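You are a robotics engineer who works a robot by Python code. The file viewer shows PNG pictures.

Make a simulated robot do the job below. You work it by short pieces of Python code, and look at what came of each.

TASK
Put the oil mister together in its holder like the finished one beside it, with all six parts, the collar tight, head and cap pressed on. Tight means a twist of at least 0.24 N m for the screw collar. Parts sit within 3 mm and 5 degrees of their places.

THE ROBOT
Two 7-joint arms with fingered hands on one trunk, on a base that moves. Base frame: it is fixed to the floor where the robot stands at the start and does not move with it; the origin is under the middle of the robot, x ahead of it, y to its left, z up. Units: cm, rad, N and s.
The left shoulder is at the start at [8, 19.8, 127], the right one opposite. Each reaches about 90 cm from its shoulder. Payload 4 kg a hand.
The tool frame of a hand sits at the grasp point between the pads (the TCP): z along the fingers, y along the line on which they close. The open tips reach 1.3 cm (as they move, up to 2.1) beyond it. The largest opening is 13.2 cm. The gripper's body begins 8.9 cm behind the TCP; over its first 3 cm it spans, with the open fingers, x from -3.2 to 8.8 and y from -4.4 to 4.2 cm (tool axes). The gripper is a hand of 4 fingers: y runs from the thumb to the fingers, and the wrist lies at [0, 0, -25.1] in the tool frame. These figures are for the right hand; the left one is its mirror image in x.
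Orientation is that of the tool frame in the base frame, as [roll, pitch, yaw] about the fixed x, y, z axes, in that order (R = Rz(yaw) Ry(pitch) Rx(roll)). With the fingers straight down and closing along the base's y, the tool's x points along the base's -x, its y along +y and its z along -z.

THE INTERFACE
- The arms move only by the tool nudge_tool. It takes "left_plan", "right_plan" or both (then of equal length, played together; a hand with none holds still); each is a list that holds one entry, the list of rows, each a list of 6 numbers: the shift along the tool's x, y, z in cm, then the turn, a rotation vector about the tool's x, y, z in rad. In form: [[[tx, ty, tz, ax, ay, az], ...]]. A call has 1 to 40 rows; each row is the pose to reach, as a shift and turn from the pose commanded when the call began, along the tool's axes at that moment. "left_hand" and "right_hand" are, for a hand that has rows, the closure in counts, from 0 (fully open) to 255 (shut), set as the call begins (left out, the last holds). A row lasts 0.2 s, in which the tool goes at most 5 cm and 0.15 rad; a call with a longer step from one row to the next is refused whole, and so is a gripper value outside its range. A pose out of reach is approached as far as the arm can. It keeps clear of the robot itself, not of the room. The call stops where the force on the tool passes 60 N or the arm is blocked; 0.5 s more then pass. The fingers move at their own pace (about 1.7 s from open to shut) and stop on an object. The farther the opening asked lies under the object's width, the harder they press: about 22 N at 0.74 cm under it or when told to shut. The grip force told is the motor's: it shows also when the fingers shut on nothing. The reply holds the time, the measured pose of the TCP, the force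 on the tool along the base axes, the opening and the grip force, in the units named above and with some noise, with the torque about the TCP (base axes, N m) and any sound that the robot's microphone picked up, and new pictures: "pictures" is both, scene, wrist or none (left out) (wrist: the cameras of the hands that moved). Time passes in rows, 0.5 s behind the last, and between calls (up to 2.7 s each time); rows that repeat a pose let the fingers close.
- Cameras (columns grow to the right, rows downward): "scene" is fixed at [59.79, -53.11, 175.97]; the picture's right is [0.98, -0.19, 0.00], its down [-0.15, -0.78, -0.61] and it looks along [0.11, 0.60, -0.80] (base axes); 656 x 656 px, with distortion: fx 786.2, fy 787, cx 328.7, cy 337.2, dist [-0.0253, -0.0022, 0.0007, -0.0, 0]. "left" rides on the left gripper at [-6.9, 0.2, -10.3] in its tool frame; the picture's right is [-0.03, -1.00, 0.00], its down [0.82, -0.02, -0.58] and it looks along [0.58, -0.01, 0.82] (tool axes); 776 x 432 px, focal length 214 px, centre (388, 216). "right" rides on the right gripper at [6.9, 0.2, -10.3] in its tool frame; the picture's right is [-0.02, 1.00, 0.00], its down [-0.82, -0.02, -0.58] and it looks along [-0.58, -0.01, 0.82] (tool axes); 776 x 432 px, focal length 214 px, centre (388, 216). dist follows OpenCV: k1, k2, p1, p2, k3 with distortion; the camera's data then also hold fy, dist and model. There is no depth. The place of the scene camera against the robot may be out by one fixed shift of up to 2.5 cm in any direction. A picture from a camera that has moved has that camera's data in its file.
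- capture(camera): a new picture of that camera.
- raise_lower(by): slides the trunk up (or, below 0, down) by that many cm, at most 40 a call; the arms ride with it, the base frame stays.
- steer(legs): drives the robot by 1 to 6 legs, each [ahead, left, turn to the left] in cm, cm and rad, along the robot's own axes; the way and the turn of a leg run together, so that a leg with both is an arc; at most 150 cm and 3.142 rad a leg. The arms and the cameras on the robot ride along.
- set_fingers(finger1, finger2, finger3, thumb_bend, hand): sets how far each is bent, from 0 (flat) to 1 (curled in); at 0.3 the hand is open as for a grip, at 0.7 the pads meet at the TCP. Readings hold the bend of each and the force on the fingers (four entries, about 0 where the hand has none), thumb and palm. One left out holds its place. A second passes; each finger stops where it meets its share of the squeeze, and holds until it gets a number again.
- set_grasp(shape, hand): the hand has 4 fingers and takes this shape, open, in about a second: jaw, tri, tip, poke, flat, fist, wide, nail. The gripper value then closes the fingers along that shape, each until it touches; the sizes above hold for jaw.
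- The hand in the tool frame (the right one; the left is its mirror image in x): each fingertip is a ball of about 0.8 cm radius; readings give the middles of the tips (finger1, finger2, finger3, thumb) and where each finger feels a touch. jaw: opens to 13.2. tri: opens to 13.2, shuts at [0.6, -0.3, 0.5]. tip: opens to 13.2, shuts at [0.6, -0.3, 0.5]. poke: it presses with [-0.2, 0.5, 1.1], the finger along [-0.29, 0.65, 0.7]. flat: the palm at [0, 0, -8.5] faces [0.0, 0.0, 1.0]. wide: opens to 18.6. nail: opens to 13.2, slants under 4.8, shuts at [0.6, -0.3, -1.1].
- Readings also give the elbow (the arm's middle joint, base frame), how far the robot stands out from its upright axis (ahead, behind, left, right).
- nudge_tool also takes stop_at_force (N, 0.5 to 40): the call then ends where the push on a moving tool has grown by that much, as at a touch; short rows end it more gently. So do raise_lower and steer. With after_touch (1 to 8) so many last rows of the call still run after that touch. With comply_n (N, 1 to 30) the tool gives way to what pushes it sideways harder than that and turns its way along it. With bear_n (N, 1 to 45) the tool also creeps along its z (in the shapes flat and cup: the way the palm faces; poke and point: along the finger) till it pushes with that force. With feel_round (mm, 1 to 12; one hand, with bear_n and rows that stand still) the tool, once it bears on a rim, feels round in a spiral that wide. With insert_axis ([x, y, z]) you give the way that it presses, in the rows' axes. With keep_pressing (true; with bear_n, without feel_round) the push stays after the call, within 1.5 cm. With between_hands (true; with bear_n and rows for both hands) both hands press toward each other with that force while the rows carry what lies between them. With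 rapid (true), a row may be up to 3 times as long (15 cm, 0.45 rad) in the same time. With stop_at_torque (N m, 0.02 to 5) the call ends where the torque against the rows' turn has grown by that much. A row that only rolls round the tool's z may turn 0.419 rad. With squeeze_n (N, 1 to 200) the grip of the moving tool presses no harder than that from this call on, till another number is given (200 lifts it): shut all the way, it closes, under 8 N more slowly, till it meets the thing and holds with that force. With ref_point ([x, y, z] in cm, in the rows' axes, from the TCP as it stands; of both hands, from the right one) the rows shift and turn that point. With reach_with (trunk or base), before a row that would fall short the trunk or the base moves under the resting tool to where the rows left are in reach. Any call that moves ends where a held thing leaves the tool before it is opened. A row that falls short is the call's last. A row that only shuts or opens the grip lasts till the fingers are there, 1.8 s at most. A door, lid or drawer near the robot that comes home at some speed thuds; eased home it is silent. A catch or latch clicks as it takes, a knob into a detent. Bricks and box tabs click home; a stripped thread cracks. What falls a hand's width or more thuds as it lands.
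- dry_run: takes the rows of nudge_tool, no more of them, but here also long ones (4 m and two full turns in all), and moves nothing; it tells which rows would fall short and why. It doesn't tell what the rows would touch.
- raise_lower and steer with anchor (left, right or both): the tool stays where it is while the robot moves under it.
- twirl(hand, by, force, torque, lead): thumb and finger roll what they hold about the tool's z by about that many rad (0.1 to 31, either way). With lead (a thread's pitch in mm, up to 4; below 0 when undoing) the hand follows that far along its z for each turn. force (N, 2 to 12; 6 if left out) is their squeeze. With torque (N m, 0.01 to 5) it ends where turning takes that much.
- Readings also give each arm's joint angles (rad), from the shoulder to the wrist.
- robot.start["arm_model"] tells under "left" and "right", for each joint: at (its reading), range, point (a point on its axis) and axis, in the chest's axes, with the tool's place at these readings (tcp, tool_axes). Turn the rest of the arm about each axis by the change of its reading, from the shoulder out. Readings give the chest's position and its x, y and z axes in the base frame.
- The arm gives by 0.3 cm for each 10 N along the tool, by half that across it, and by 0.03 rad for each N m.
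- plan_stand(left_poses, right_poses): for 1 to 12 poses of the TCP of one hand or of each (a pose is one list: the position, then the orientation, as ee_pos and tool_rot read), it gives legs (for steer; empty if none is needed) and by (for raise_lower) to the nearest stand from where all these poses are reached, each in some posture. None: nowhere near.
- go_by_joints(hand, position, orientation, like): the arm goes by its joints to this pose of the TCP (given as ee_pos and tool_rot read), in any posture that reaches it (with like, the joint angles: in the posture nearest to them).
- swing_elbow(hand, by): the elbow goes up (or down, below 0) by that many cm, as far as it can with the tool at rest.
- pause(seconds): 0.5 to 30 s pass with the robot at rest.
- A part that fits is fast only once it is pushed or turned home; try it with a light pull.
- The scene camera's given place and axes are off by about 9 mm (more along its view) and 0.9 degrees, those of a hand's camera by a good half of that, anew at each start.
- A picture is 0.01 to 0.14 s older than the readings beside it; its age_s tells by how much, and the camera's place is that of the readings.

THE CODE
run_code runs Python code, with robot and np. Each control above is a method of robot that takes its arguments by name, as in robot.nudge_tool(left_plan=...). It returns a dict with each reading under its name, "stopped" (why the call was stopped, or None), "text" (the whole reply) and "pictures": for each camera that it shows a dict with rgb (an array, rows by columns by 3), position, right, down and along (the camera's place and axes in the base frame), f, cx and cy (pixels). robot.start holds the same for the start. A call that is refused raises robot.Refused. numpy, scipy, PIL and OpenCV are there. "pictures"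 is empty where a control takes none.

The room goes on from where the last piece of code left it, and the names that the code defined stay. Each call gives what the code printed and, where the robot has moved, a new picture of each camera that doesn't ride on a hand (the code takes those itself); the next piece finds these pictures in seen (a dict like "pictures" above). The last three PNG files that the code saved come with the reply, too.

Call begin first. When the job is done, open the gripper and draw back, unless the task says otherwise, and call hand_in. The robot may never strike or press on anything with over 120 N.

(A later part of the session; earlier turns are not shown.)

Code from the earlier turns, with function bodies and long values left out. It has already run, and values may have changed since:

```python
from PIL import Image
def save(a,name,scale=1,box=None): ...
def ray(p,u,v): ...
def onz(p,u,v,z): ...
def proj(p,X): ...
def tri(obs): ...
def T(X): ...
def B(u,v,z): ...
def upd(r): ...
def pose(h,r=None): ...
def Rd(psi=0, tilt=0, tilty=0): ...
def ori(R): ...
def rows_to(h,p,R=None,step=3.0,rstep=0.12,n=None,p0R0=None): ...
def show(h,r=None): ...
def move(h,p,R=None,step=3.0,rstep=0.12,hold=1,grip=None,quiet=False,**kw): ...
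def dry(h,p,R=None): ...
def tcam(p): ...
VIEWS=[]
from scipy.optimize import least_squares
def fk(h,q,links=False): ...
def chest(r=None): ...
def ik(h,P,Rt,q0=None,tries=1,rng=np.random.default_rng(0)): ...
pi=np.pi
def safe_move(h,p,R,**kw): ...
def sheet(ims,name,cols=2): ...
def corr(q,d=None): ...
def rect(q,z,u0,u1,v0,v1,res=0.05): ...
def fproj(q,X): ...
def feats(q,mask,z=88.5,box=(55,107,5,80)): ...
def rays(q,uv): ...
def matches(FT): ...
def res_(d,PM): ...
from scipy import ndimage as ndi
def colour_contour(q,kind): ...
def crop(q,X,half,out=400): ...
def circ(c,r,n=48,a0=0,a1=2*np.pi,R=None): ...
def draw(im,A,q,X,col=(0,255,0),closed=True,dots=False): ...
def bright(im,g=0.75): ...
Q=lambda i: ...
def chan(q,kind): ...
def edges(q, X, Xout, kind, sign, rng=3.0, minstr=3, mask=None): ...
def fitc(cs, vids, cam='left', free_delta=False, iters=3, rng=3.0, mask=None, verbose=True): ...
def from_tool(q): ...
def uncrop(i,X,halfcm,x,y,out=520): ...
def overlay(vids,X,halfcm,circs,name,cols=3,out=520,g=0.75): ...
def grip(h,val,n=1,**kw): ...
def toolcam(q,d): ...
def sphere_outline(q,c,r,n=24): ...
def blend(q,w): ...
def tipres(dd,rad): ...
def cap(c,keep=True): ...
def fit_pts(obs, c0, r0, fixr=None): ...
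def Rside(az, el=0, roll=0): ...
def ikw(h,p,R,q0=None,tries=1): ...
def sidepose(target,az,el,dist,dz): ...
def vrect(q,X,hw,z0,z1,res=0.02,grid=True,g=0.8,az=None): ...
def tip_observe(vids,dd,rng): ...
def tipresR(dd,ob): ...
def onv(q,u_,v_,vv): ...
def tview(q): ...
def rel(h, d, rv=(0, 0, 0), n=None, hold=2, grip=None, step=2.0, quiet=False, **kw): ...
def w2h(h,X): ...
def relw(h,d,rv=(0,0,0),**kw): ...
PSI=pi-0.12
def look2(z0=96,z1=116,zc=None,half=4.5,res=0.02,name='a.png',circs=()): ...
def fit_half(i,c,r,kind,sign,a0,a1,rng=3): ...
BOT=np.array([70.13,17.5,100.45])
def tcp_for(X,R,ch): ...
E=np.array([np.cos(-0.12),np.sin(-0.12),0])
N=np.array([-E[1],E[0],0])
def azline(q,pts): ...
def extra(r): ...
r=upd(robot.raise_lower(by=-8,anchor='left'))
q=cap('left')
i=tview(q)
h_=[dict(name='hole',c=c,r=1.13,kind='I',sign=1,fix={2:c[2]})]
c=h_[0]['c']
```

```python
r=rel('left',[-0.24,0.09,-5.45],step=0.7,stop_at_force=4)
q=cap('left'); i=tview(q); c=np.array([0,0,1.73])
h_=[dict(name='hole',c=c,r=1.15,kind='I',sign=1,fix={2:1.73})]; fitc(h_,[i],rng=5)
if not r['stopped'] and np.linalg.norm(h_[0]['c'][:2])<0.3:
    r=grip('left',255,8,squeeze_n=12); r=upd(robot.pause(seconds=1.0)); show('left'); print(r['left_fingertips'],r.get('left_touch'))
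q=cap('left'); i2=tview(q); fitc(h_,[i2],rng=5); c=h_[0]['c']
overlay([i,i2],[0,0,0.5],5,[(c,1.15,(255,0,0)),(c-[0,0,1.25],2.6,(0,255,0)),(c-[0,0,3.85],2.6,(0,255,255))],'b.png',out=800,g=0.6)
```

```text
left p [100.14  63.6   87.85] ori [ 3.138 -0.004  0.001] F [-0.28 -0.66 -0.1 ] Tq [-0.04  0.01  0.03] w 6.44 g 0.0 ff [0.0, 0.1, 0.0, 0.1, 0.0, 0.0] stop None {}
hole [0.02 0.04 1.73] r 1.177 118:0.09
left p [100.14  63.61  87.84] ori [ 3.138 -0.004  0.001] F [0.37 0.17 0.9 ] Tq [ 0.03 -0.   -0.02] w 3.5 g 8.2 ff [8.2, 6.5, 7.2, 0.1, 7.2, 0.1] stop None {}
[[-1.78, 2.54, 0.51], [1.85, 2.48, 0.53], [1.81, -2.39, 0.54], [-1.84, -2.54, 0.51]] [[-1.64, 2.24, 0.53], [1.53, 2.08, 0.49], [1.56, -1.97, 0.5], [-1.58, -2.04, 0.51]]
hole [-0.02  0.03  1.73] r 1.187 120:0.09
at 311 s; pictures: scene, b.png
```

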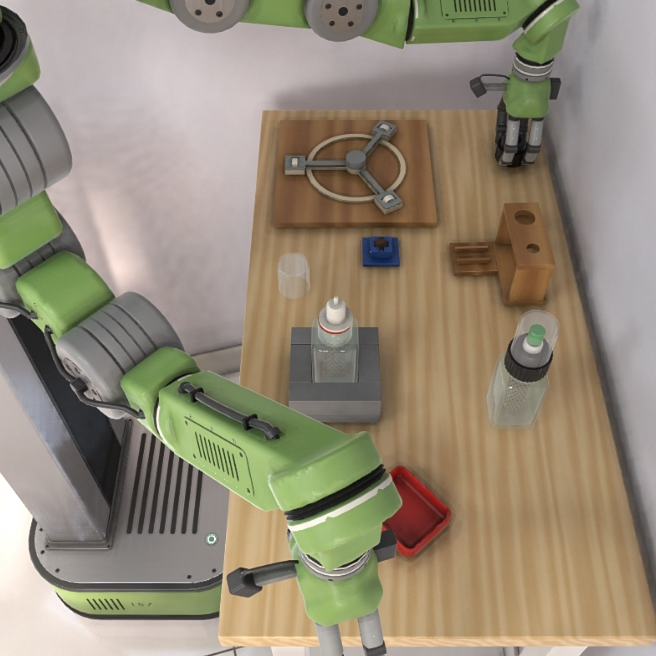

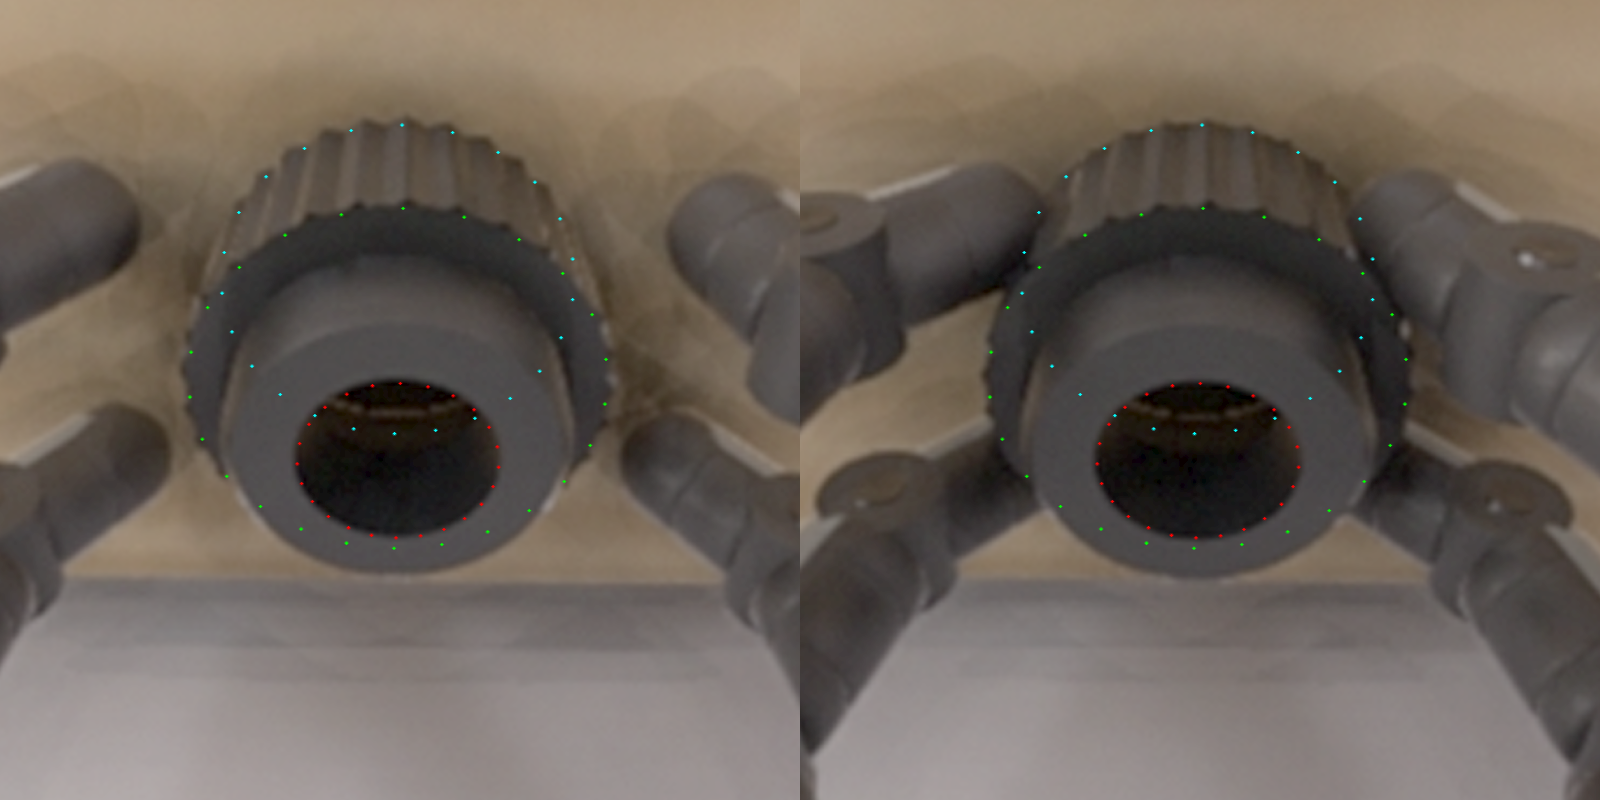

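```python
relw('left',[-0.5,0,4],step=1,stop_at_force=6)
safe_move('left',[90,60,97],Rd(pi),quiet=True,step=2)
r=upd(robot.raise_lower(by=12.5)); show('left');show('right'); print(chest()[0],extra(r))
safe_move('right',[72,-2,104],Rside(1.3,-0.9),quiet=True,rstep=0.14)
OBS=sidepose(BOT,1.45,-0.8,21.5,2.0)
safe_move('right',*OBS,hold=3)
safe_move('left',[78,34,110],Rd(PSI),quiet=True,step=2.5)
safe_move('left',[70.15,17.45,108.5],Rd(PSI),hold=3,step=1.5); upd(robot.pause(seconds=0.5))
ql,qr=look2(z0=97,z1=112,res=0.0143,half=5,zc=105)
```

```text
left p [99.42 63.71 91.81] ori [ 3.138 -0.003  0.001] F [-0.15  0.28 -0.2 ] Tq [-0.02 -0.01  0.01] w 3.5 g 9.0 ff [8.4, 6.6, 7.4, 0.0, 7.4, 0.0] stop None {}
left p [ 90.26  59.8  108.94] ori [-3.136  0.004  0.003] F [-0.43  0.12 -0.1 ] Tq [ 0.01 -0.03  0.  ] w 3.51 g 8.5 ff [8.9, 8.6, 8.5, 0.0, 9.5, 0.1] stop None {}
right p [ 70.27 -15.96 110.65] ori [ 0.293 -0.001 -0.003] F [-0.82  0.05 -0.1 ] Tq [-0.01  0.02  0.01] w 13.13 g 0.1 ff [0.0, 0.0, 0.0, 0.0, 0.0, 0.0] stop None {}
[ 31.45  32.87 142.77] ['right hand out of reach, approached as far as the arm can: row 1', 'trunk travel left (down, up): [-84.0, 0.0]']
right p [69.12  8.32 99.87] ori [1.446 0.086 0.692] F [-0.04  0.2   0.4 ] Tq [ 0.   -0.02  0.01] w 13.13 g 0.1 ff [0.0, 0.0, 0.0, 0.0, 0.1, 0.2] stop None {}
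left p [ 69.97  17.56 108.44] ori [ 3.02  -0.002 -0.002] F [1.54 1.01 0.5 ] Tq [-0.02 -0.01  0.01] w 3.51 g 8.4 ff [9.1, 8.3, 8.3, 0.0, 9.4, 0.0] stop None {}
at 328 s; pictures: scene, a.png
```

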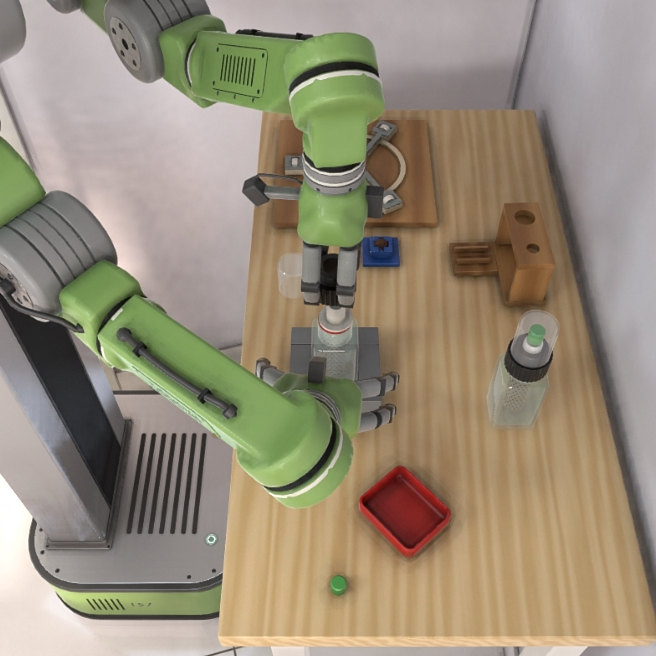

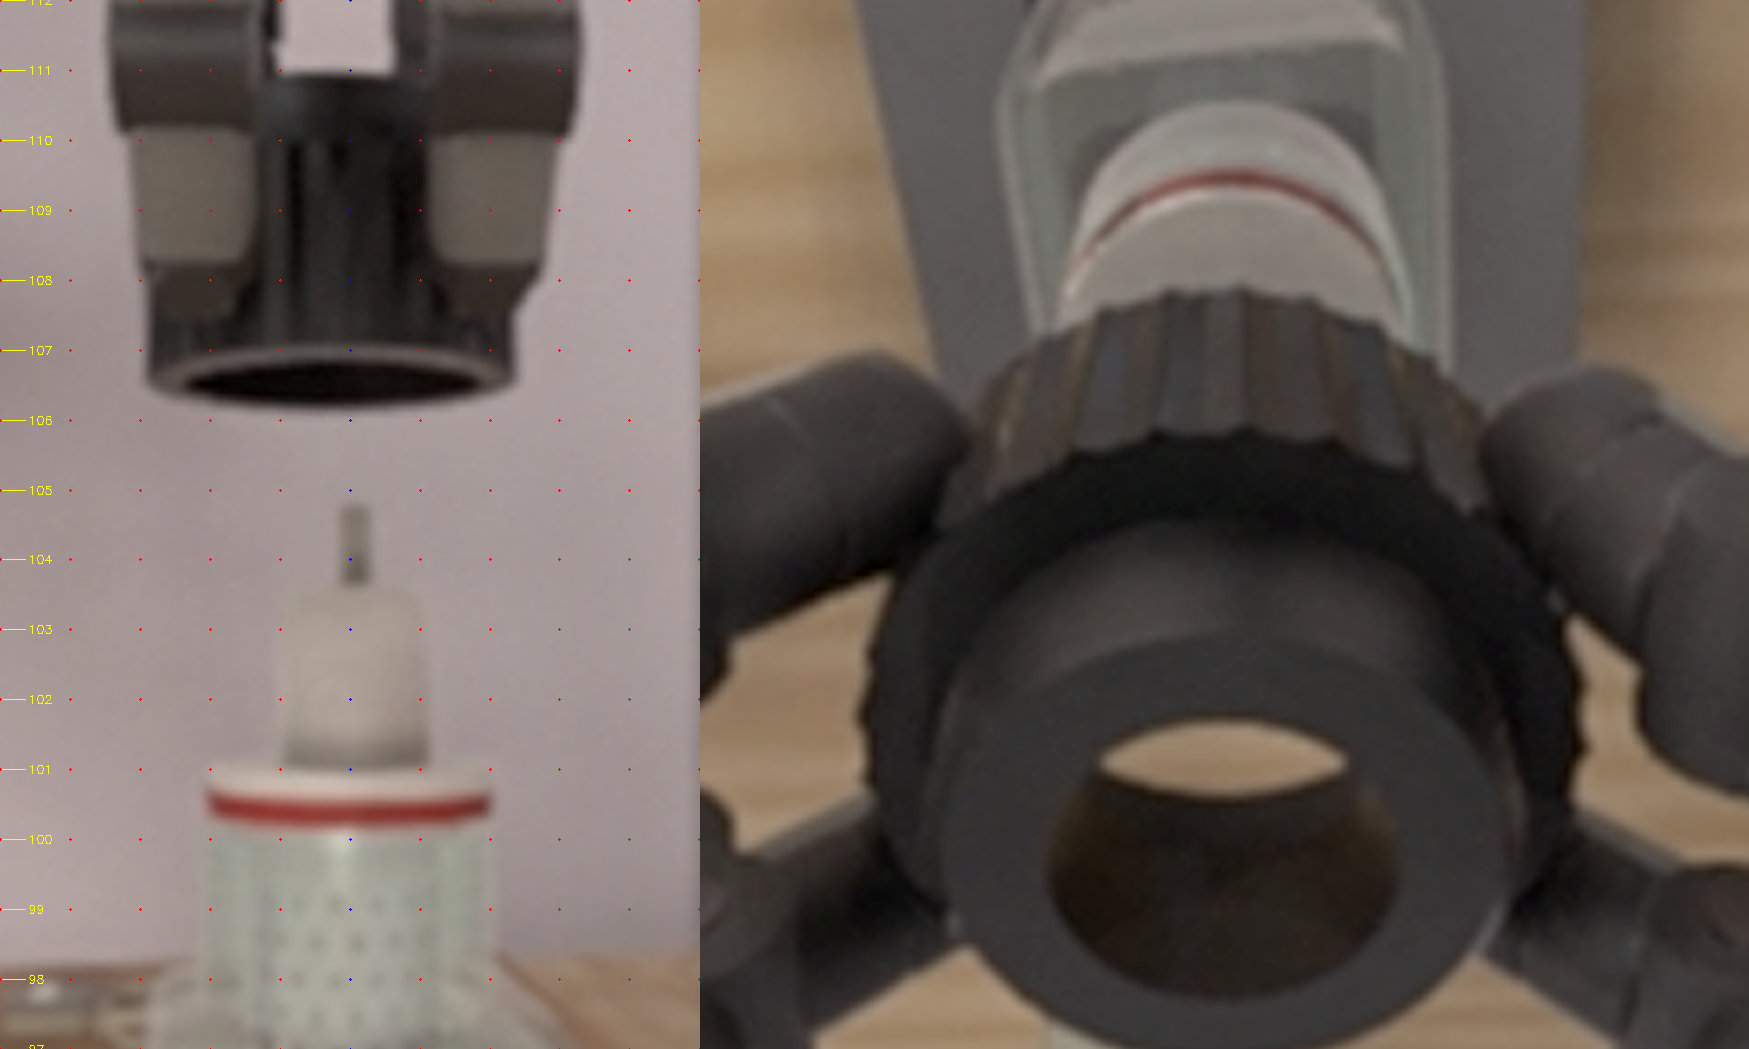

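```python
def redring(q):
    i=tview(q); c=w2h('left',np.r_[BOT[:2],100.65]); qq=Q(i)
    X=circ(c,2.05,30,-0.9,0.9); P=fproj(qq,X); Po=fproj(qq,circ(c,2.15,30,-0.9,0.9)); nr=Po-P; nr/=np.linalg.norm(nr,axis=1)[:,None]
    ss=np.arange(-6,6,0.1); S=P[:,None]+ss[None,:,None]*nr[:,None]; im=chan(qq,'RG')
    pr=ndi.map_coordinates(im,[S[...,1],S[...,0]],order=3); w=np.clip(pr-0.6*pr.max(1,keepdims=True),0,None); off=(w*ss).sum(1)/w.sum(1)
    pts=[onz(qq,*(p+o*n),c[2]) for p,o,n,m in zip(P,off,nr,pr.max(1)) if m>20]
    pts=np.array(pts); s=least_squares(lambda x:np.linalg.norm(pts[:,:2]-x,axis=1)-2.05,c[:2],loss='soft_l1',f_scale=0.03)
    h_=[dict(name='hole',c=[0,0,1.85],r=1.18,kind='I',sign=1,fix={2:1.85},min=1.5)]; fitc(h_,[i],rng=4,verbose=False)
    print('gasket in hand',s.x,c[2],len(pts),' collar hole',h_[0]['c'],h_[0]['r']); return s.x,h_[0]['c']
g,hc=redring(ql)
relw('left',0.27*E,quiet=True)
rel('left',[0,g[1]-hc[1],0],quiet=True)
r=relw('left',[0,0,-3.2],step=0.4,stop_at_force=3)
ql,qr=look2(z0=97,z1=109,res=0.0125,half=5,zc=103); g,hc=redring(ql)
```

```text
gasket in hand [-0.22 -0.04] -7.809801137378501 21  collar hole [0.01 0.04 1.85] 1.1369900137748947
left p [ 70.27  17.57 105.48] ori [ 3.02  -0.002 -0.002] F [-0.37 -0.17 -0.3 ] Tq [ 0.02  0.04 -0.02] w 3.58 g 8.4 ff [9.3, 8.6, 8.8, 0.0, 10.2, 0.0] stop None {}
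gasket in hand [-0.02  0.06] -4.830450866345328 28  collar hole [-0.03  0.05  1.85] 1.1325373690692402
at 333 s; pictures: scene, a.png
```

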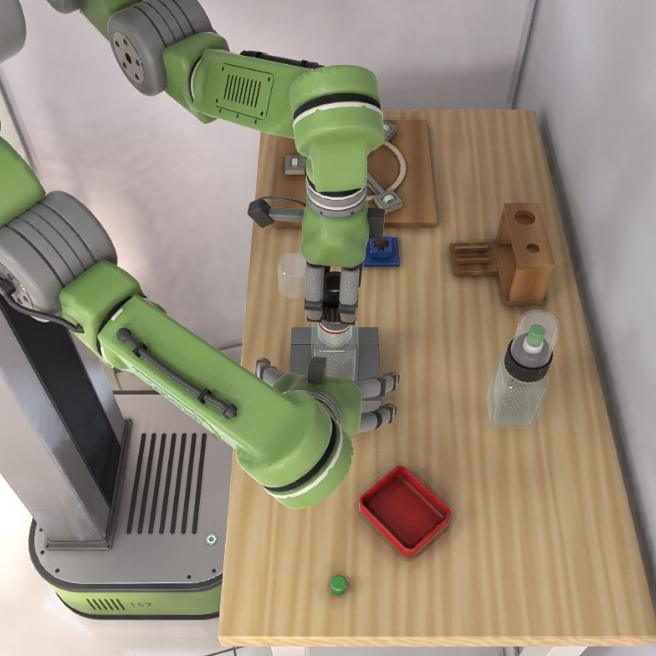

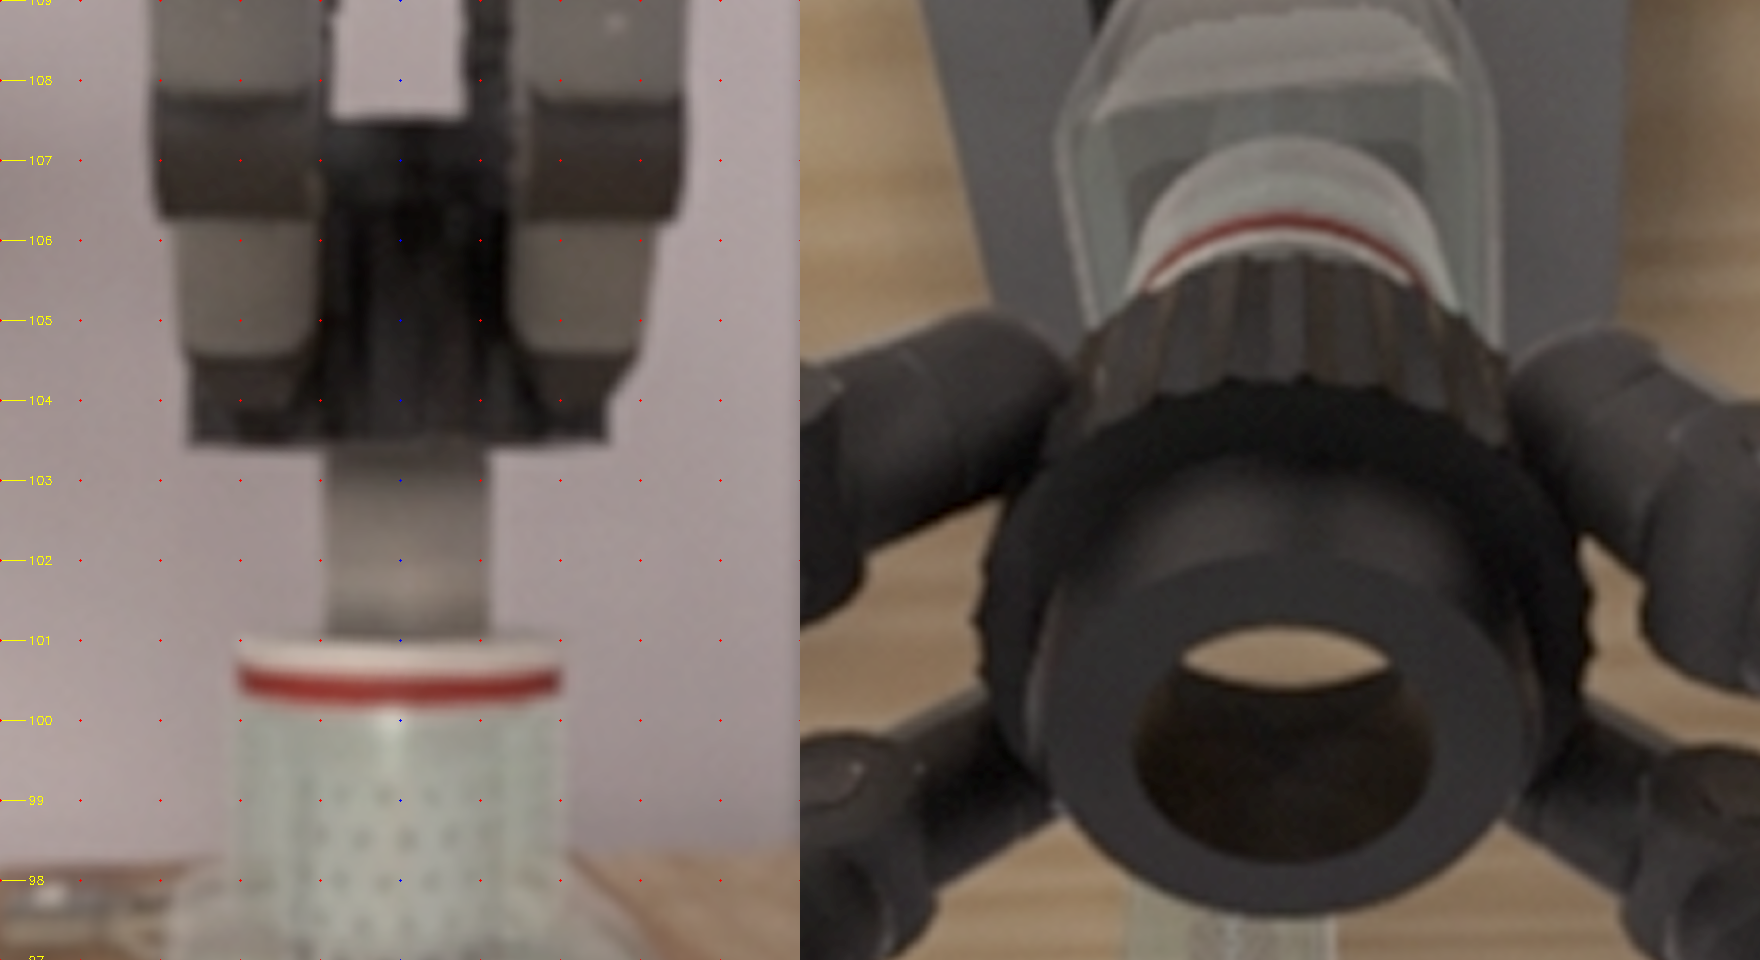

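```python
r=relw('left',0.02*E+[0,0,-4.7],step=0.15,stop_at_force=4); print(extra(r))
r=upd(robot.pause(seconds=1)); print(T(r['left_mean force']))
ql,qr=look2(z0=95,z1=107,res=0.0125,half=5,zc=102)
```

```text
left p [ 70.36  17.55 101.8 ] ori [ 3.021 -0.006 -0.001] F [ 0.45 -0.22 -1.6 ] Tq [ 0.    0.04 -0.01] w 3.58 g 10.9 ff [10.9, 10.2, 11.1, 0.1, 11.5, 0.0] stop stopped in row 28 (left hand): the force on the tool changed by as much as was asked; the commanded pose now lies on the row's line, as far along as the tool got {}
["left joints allow a turn about the tool's z of: [4.538, -1.92]", 'trunk travel left (down, up): [-84.3, -0.3]', "stopped in row 28 (left hand): the force on the tool changed by as much as was asked; the commanded pose now lies on the row's line, as far along as the tool got"]
[ 0.15  0.24 -1.41]
at 340 s; pictures: scene, a.png
```

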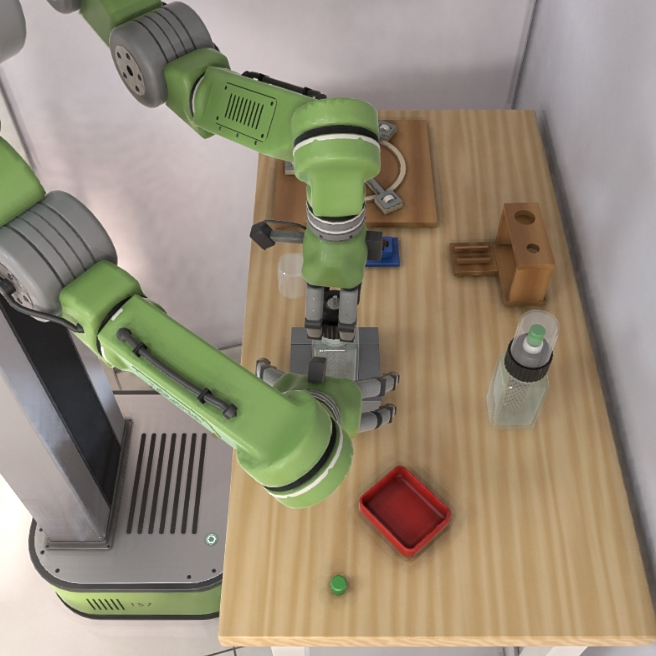

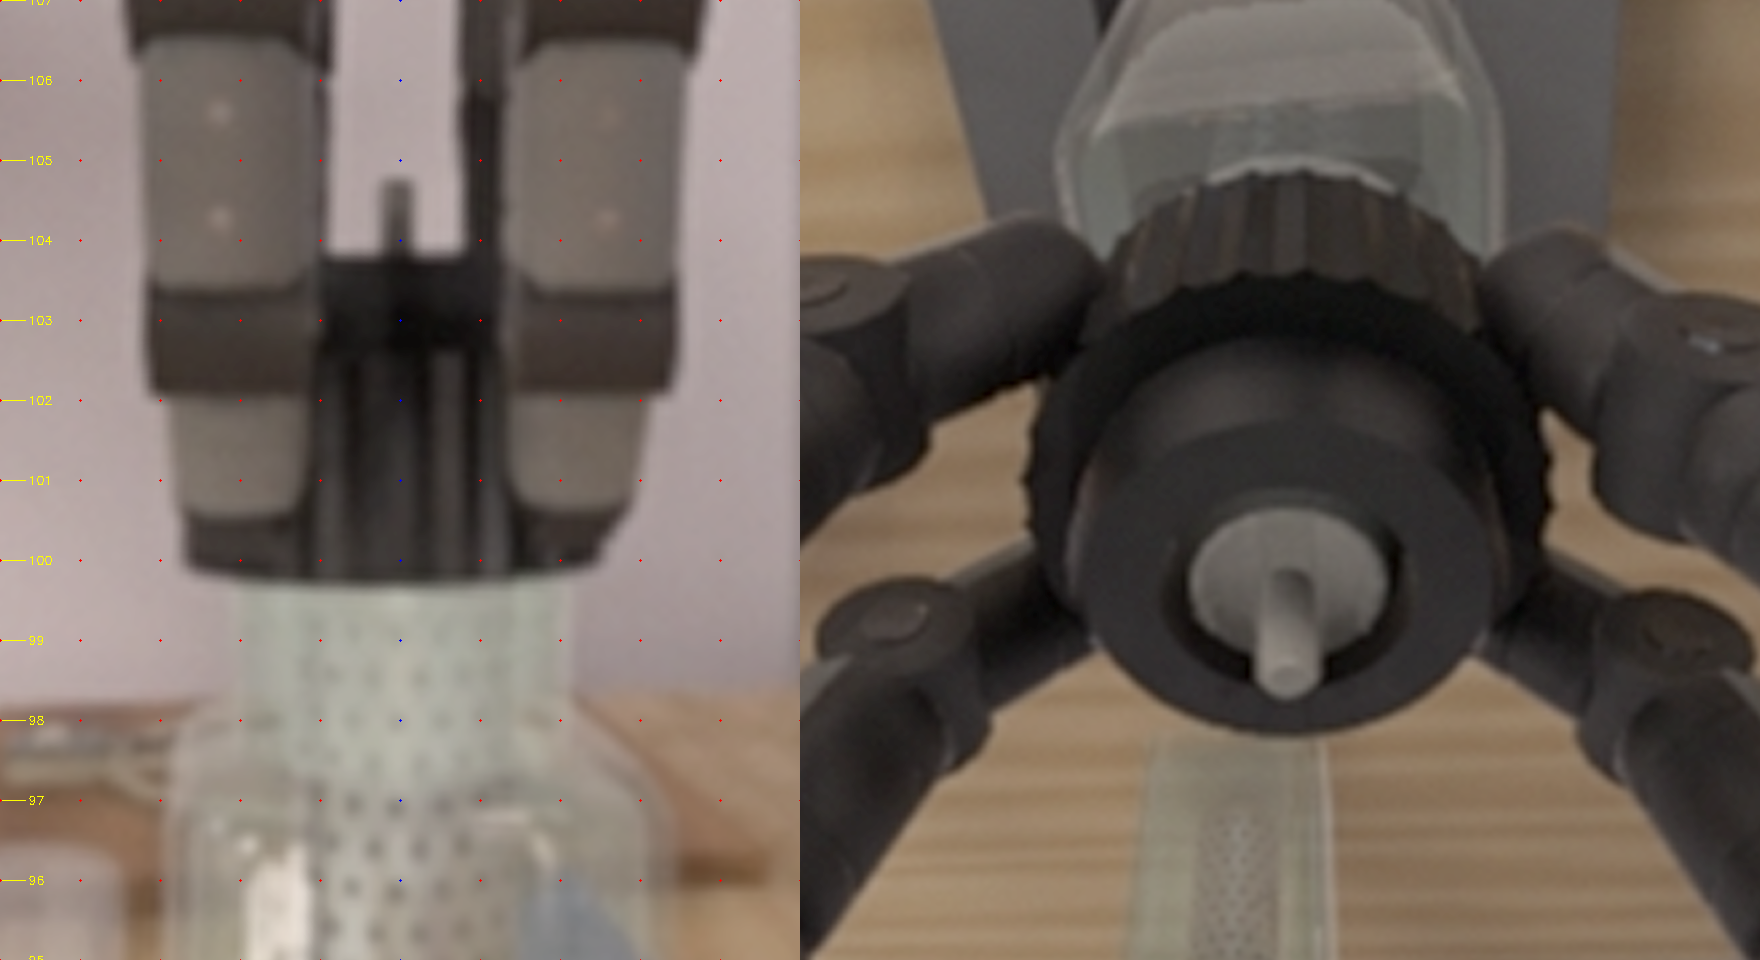

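```python
prev=[v for v in VIEWS if v['cam']=='right'][-2]
def side(q,z0=93,z1=106,res=0.0125,hw=4.5,ref=None):
    qq=corr(ref or q); qq=dict(qq); qq['rgb']=q['rgb']; return vrect(qq,BOT,hw,z0,z1,res)[0]
REF=qr
for k in range(3):
    r=relw('left',[0,0,-0.1],hold=4,stop_at_force=8,quiet=True); print(pose('left')[0],T(r.get('left_mean force',r['left_force'])),T(r['left_wrist_torque']),r['stopped'])
qr2=cap('right')
sheet([side(prev,ref=REF),side(qr,ref=REF),side(qr2,ref=REF)],'a.png',3)
```

```text
[ 70.25  17.55 101.79] [ 0.45  0.21 -0.09] [-0.01  0.05  0.03] None
[ 70.27  17.53 101.76] [0.42 0.86 3.52] [-0.01  0.02  0.  ] None
[ 70.25  17.53 101.75] [1.41 1.16 5.66] [ 0.07  0.04 -0.01] None
at 345 s; pictures: scene
```

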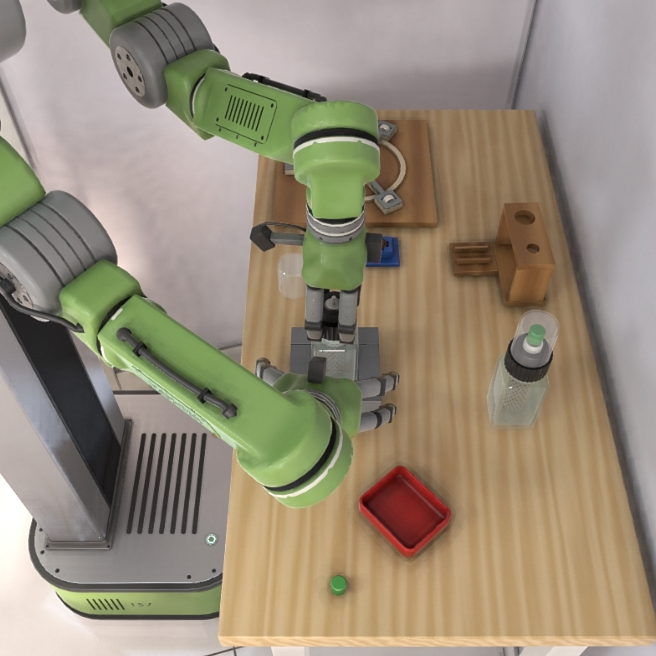

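View /workdir/runs/start0/a.png

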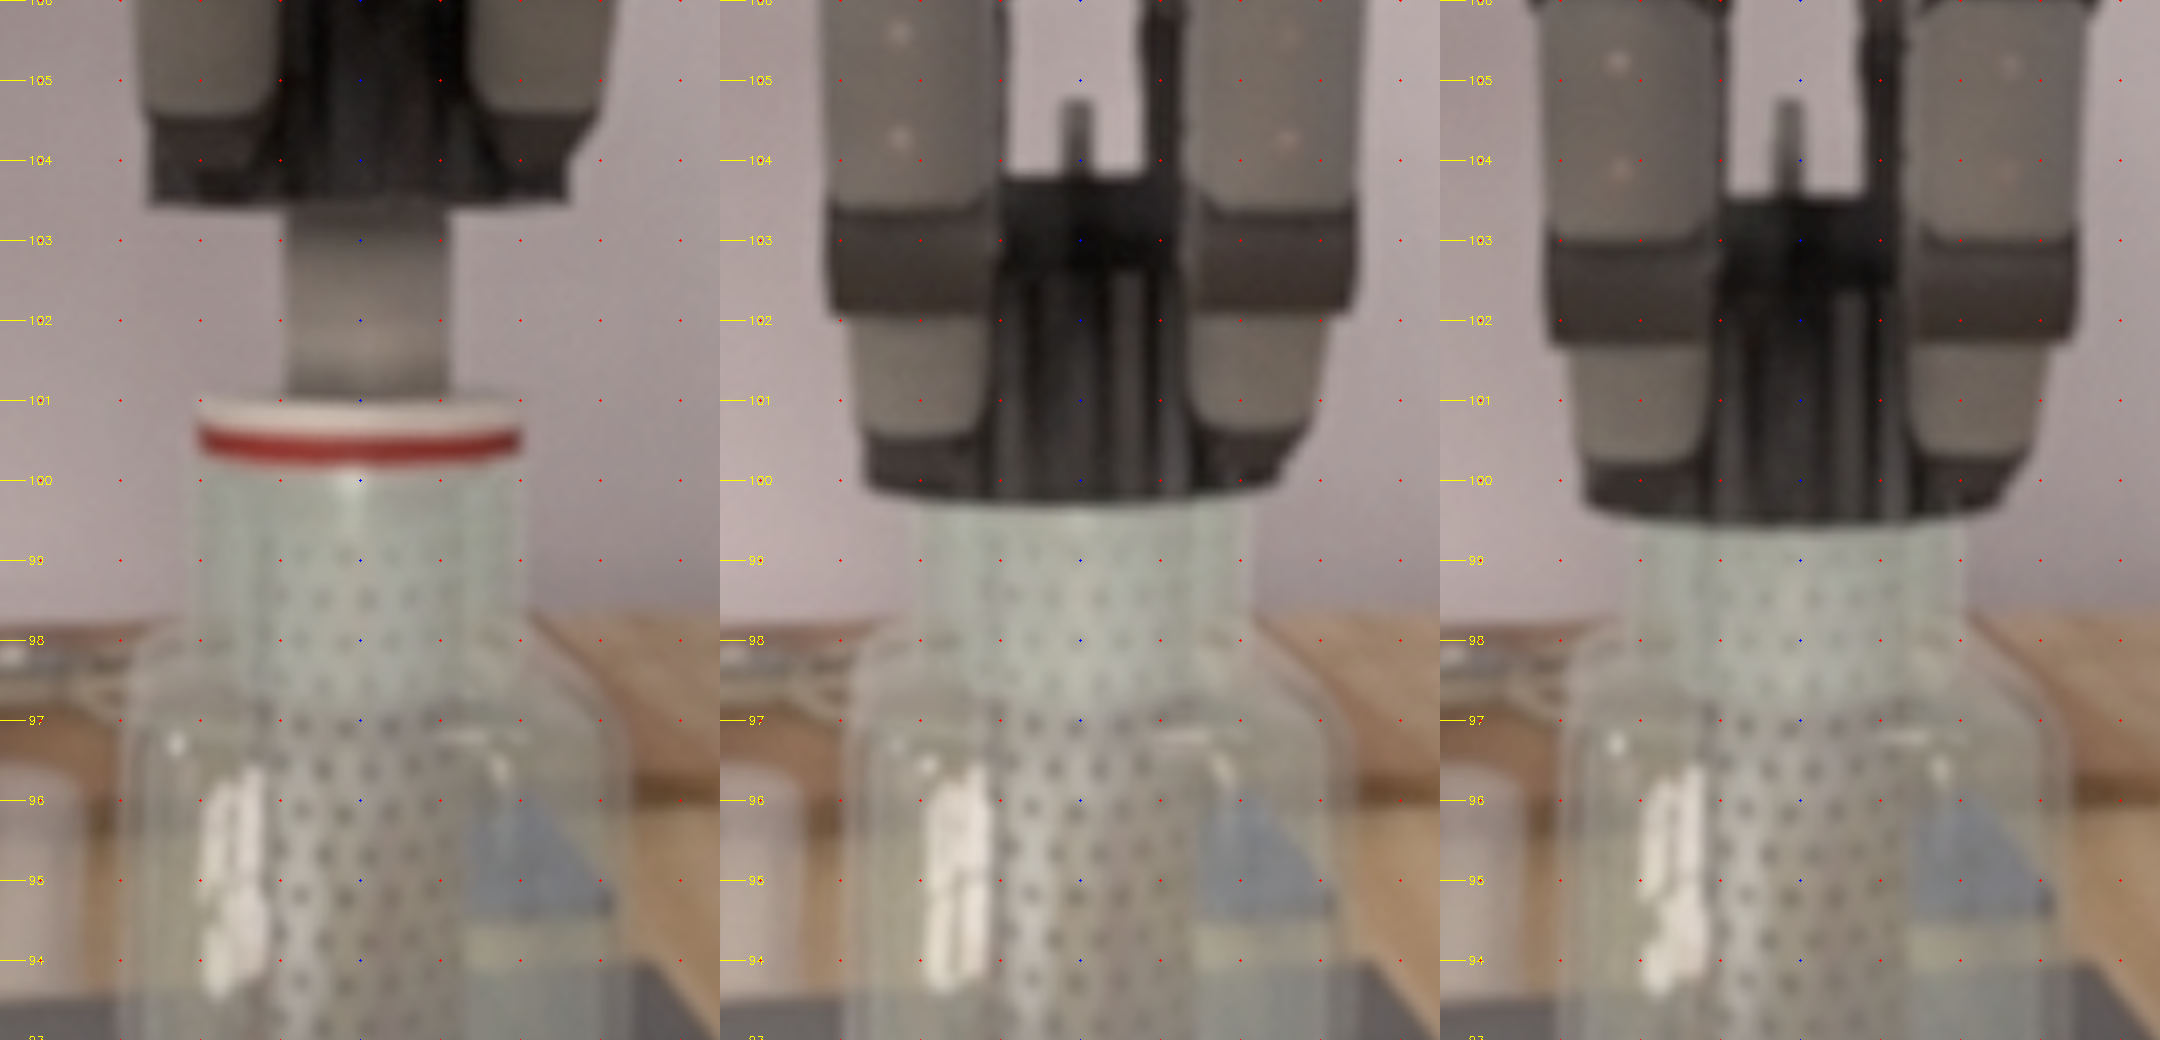

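```python
def fm_(r): return T(r.get('left_mean force',r['left_force']))
r=relw('left',0.08*E+0.05*N,hold=5,quiet=True); print(pose('left')[0],fm_(r),T(r['left_wrist_torque']))
qa=cap('right')
def turn(ang,step=0.1,**kw):
    n=int(np.ceil(abs(ang)/step)); rows=[[0,0,0,0,0,float(ang*(i+1)/n)] for i in range(n)]; rows+=[rows[-1]]*2
    r=upd(robot.nudge_tool(left_plan=[rows],**kw)); show('left'); print(extra(r)); return r
r=turn(0.8,bear_n=5,stop_at_torque=0.2)
qb=cap('right')
sheet([side(qa,ref=REF),side(qb,ref=REF)],'a.png',2)
```

```text
[ 70.26  17.55 101.74] [ 0.24 -0.44  4.89] [-0.    0.02  0.  ]
left p [ 70.23  17.52 101.71] ori [ 2.225 -0.005  0.   ] F [-0.89 -2.82  4.9 ] Tq [0.   0.04 0.06] w 3.52 g 12.7 ff [13.2, 13.3, 11.9, 0.1, 12.8, 0.1] stop None {}
["left joints allow a turn about the tool's z of: [3.84, -2.793]", 'trunk travel left (down, up): [-84.3, -0.3]']
at 349 s; pictures: scene, a.png
```

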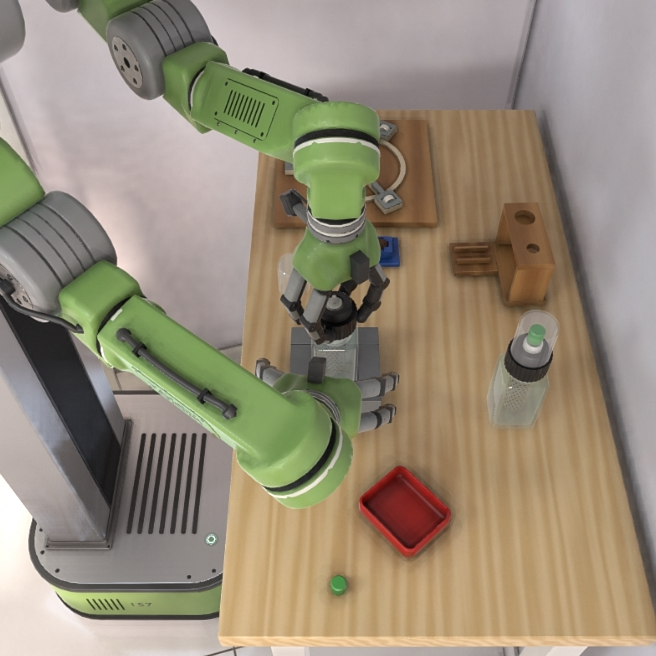

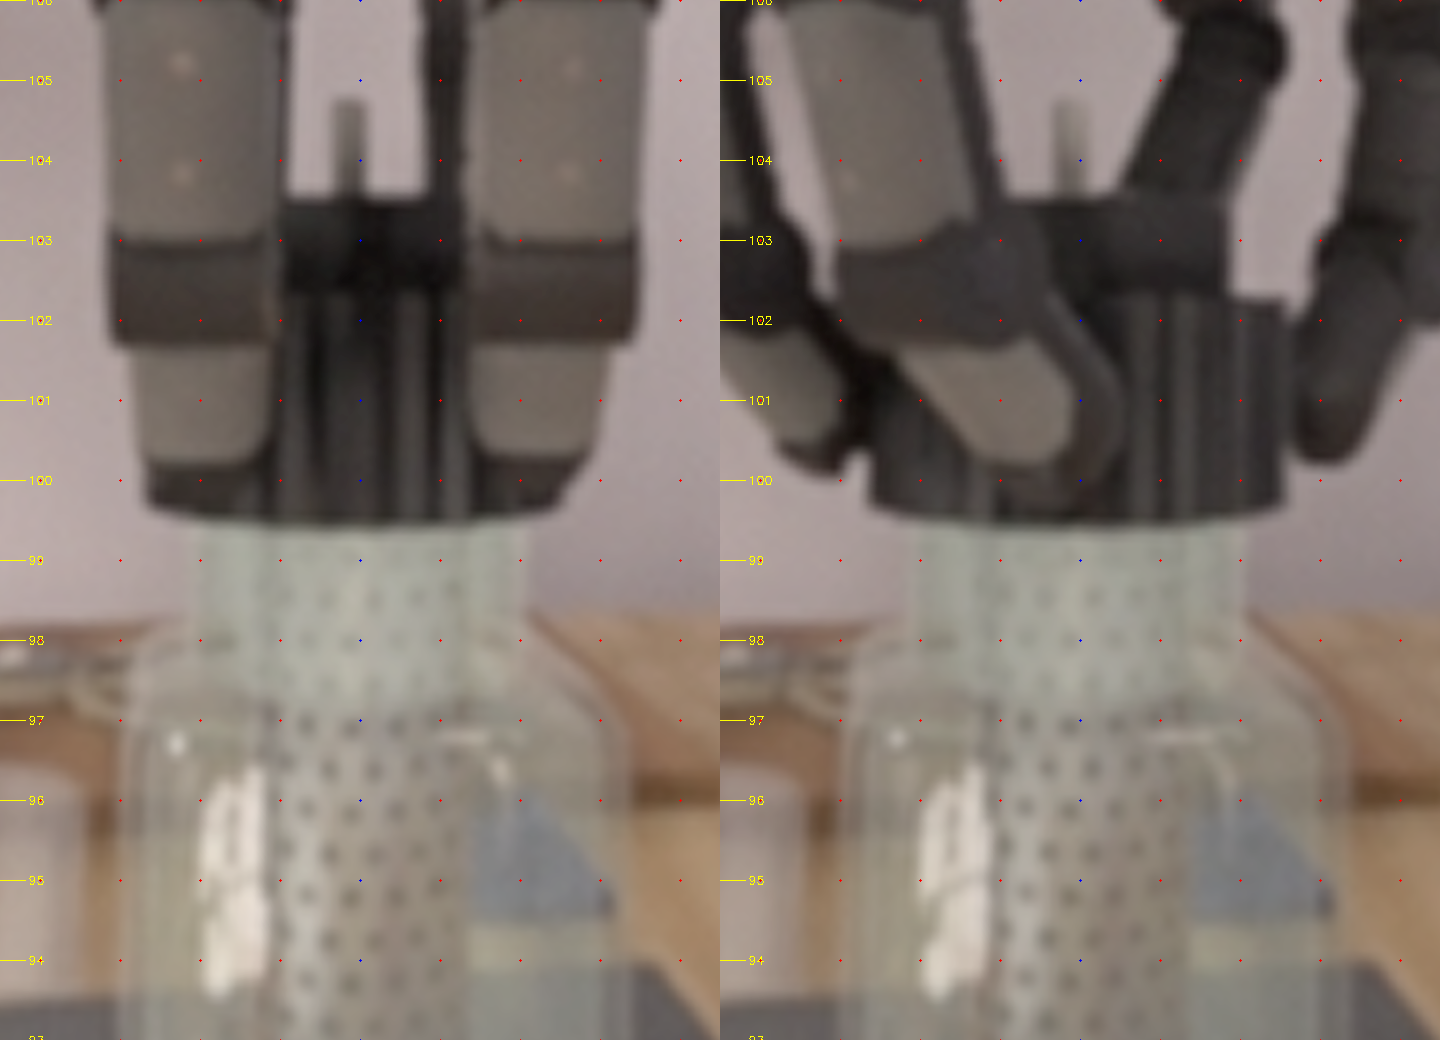

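```python
def ease(k=0.025):
    r=upd(robot.pause(seconds=0.6)); F=fm_(r); d_=np.clip(k*F*[1,1,0],-0.1,0.1)
    if np.linalg.norm(F[:2])>1.0:
        r=relw('left',d_,hold=4,quiet=True)
    print('ease',F,'->',fm_(r))
ims=[]
for k in range(3):
    ease()
    r=turn(0.85,bear_n=5,stop_at_torque=0.2)
    qb=cap('right'); ims.append(side(qb,z0=95,z1=106,res=0.0167,ref=REF))
    if r['stopped']: break
sheet(ims,'a.png',len(ims))
```

```text
ease [ 0.03 -2.19  4.97] -> [ 0.14 -1.94  5.06]
left p [ 70.01  17.38 101.71] ori [ 1.376 -0.003  0.001] F [-1.35 -1.99  5.4 ] Tq [0.06 0.01 0.04] w 3.52 g 12.2 ff [12.3, 13.2, 12.0, 0.1, 12.9, 0.0] stop None {}
["left joints allow a turn about the tool's z of: [2.967, -3.665]", 'trunk travel left (down, up): [-84.3, -0.3]']
ease [-0.91 -1.51  4.94] -> [-0.69 -1.55  4.88]
left p [ 70.15  17.56 101.67] ori [ 0.525 -0.003  0.003] F [-0.89 -0.68  3.3 ] Tq [-0.01 -0.07  0.04] w 3.52 g 12.4 ff [11.9, 13.3, 12.4, 0.1, 13.4, 0.0] stop None {}
["left joints allow a turn about the tool's z of: [2.094, -4.363]", 'trunk travel left (down, up): [-84.3, -0.3]']
ease [-0.99 -1.3   3.53] -> [-1.1   0.64  5.63]
left p [ 70.12  17.6  101.62] ori [-0.333 -0.001  0.004] F [-1.05  0.71  4.6 ] Tq [-0.03  0.01  0.03] w 3.52 g 12.1 ff [12.3, 13.6, 12.1, 0.0, 12.9, 0.0] stop None {}
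["left joints allow a turn about the tool's z of: [1.222, -5.236]", 'trunk travel left (down, up): [-84.3, -0.3]']
at 364 s; pictures: scene, a.png
```

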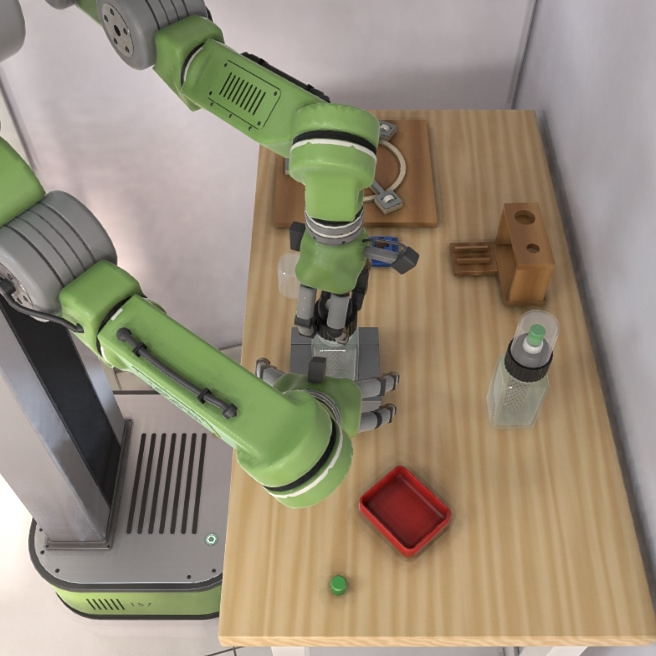

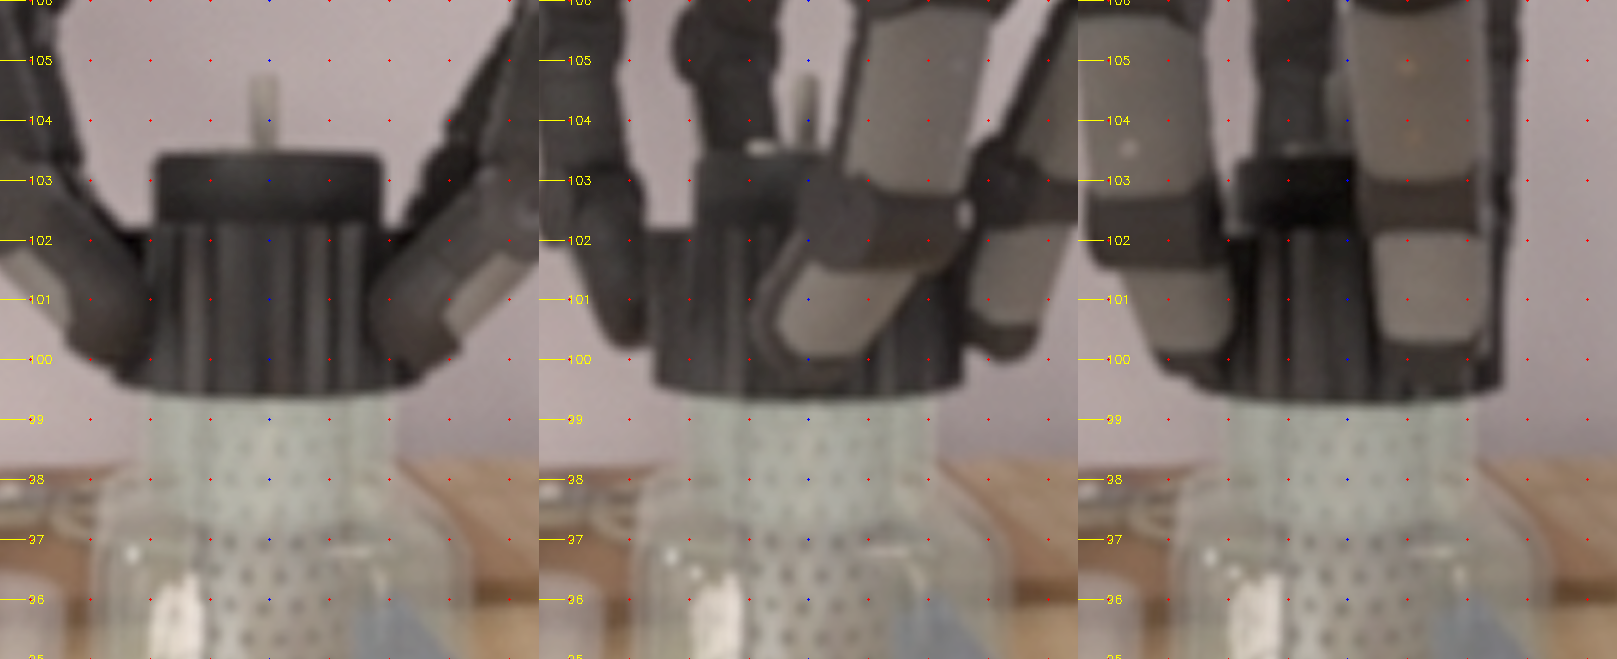

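```python
def regrip(psi_to=3.25,sq=14,dz=0.0):
    r=grip('left',140,3)
    p,R=pose('left'); cur=ori(R)[0]; 
    if cur<-1.5: cur+=2*pi
    ang=-(psi_to-cur); n=int(np.ceil(abs(ang)/0.25))
    rows=[[0,0,0,0,0,float(ang*(i+1)/n)] for i in range(n)]; rows+=[rows[-1]]*2
    r=upd(robot.nudge_tool(left_plan=[rows],stop_at_force=5)); show('left')
    assert not r['stopped']
    q=cap('left'); i=tview(q); return i
def collar_in_hand(i,zc):
    c=np.array([0,0,zc]); ob=fit_half(i,c,1.95,'I',1,pi*0.55,pi*1.45,rng=5); x,e=fit_pts(ob,c,1.95,fixr=1.95); return x,e
i=regrip()
print(collar_in_hand(i,1.8))
overlay([i],[0,0,0.5],5,[([0,0,1.8],1.18,(255,0,0)),([0,0,1.8],1.95,(255,0,0)),([0,0,0.55],2.62,(0,255,0)),([0,0,-2.05],2.62,(0,255,255))],'b.png',out=800,g=0.6)
qb=cap('right'); Image.fromarray(side(qb,z0=95,z1=106,ref=REF)).save('a.png')
```

```text
left p [ 70.06  17.48 101.35] ori [-3.035  0.     0.007] F [-0.69 -0.13  0.  ] Tq [-0.01 -0.    0.03] w 5.99 g 0.1 ff [0.0, 0.1, 0.1, 0.0, 0.1, 0.0] stop None {}
(array([-0.11, -0.08,  2.  ,  1.95]), np.float64(0.2461692114396735))
at 371 s; pictures: scene, b.png, a.png
```

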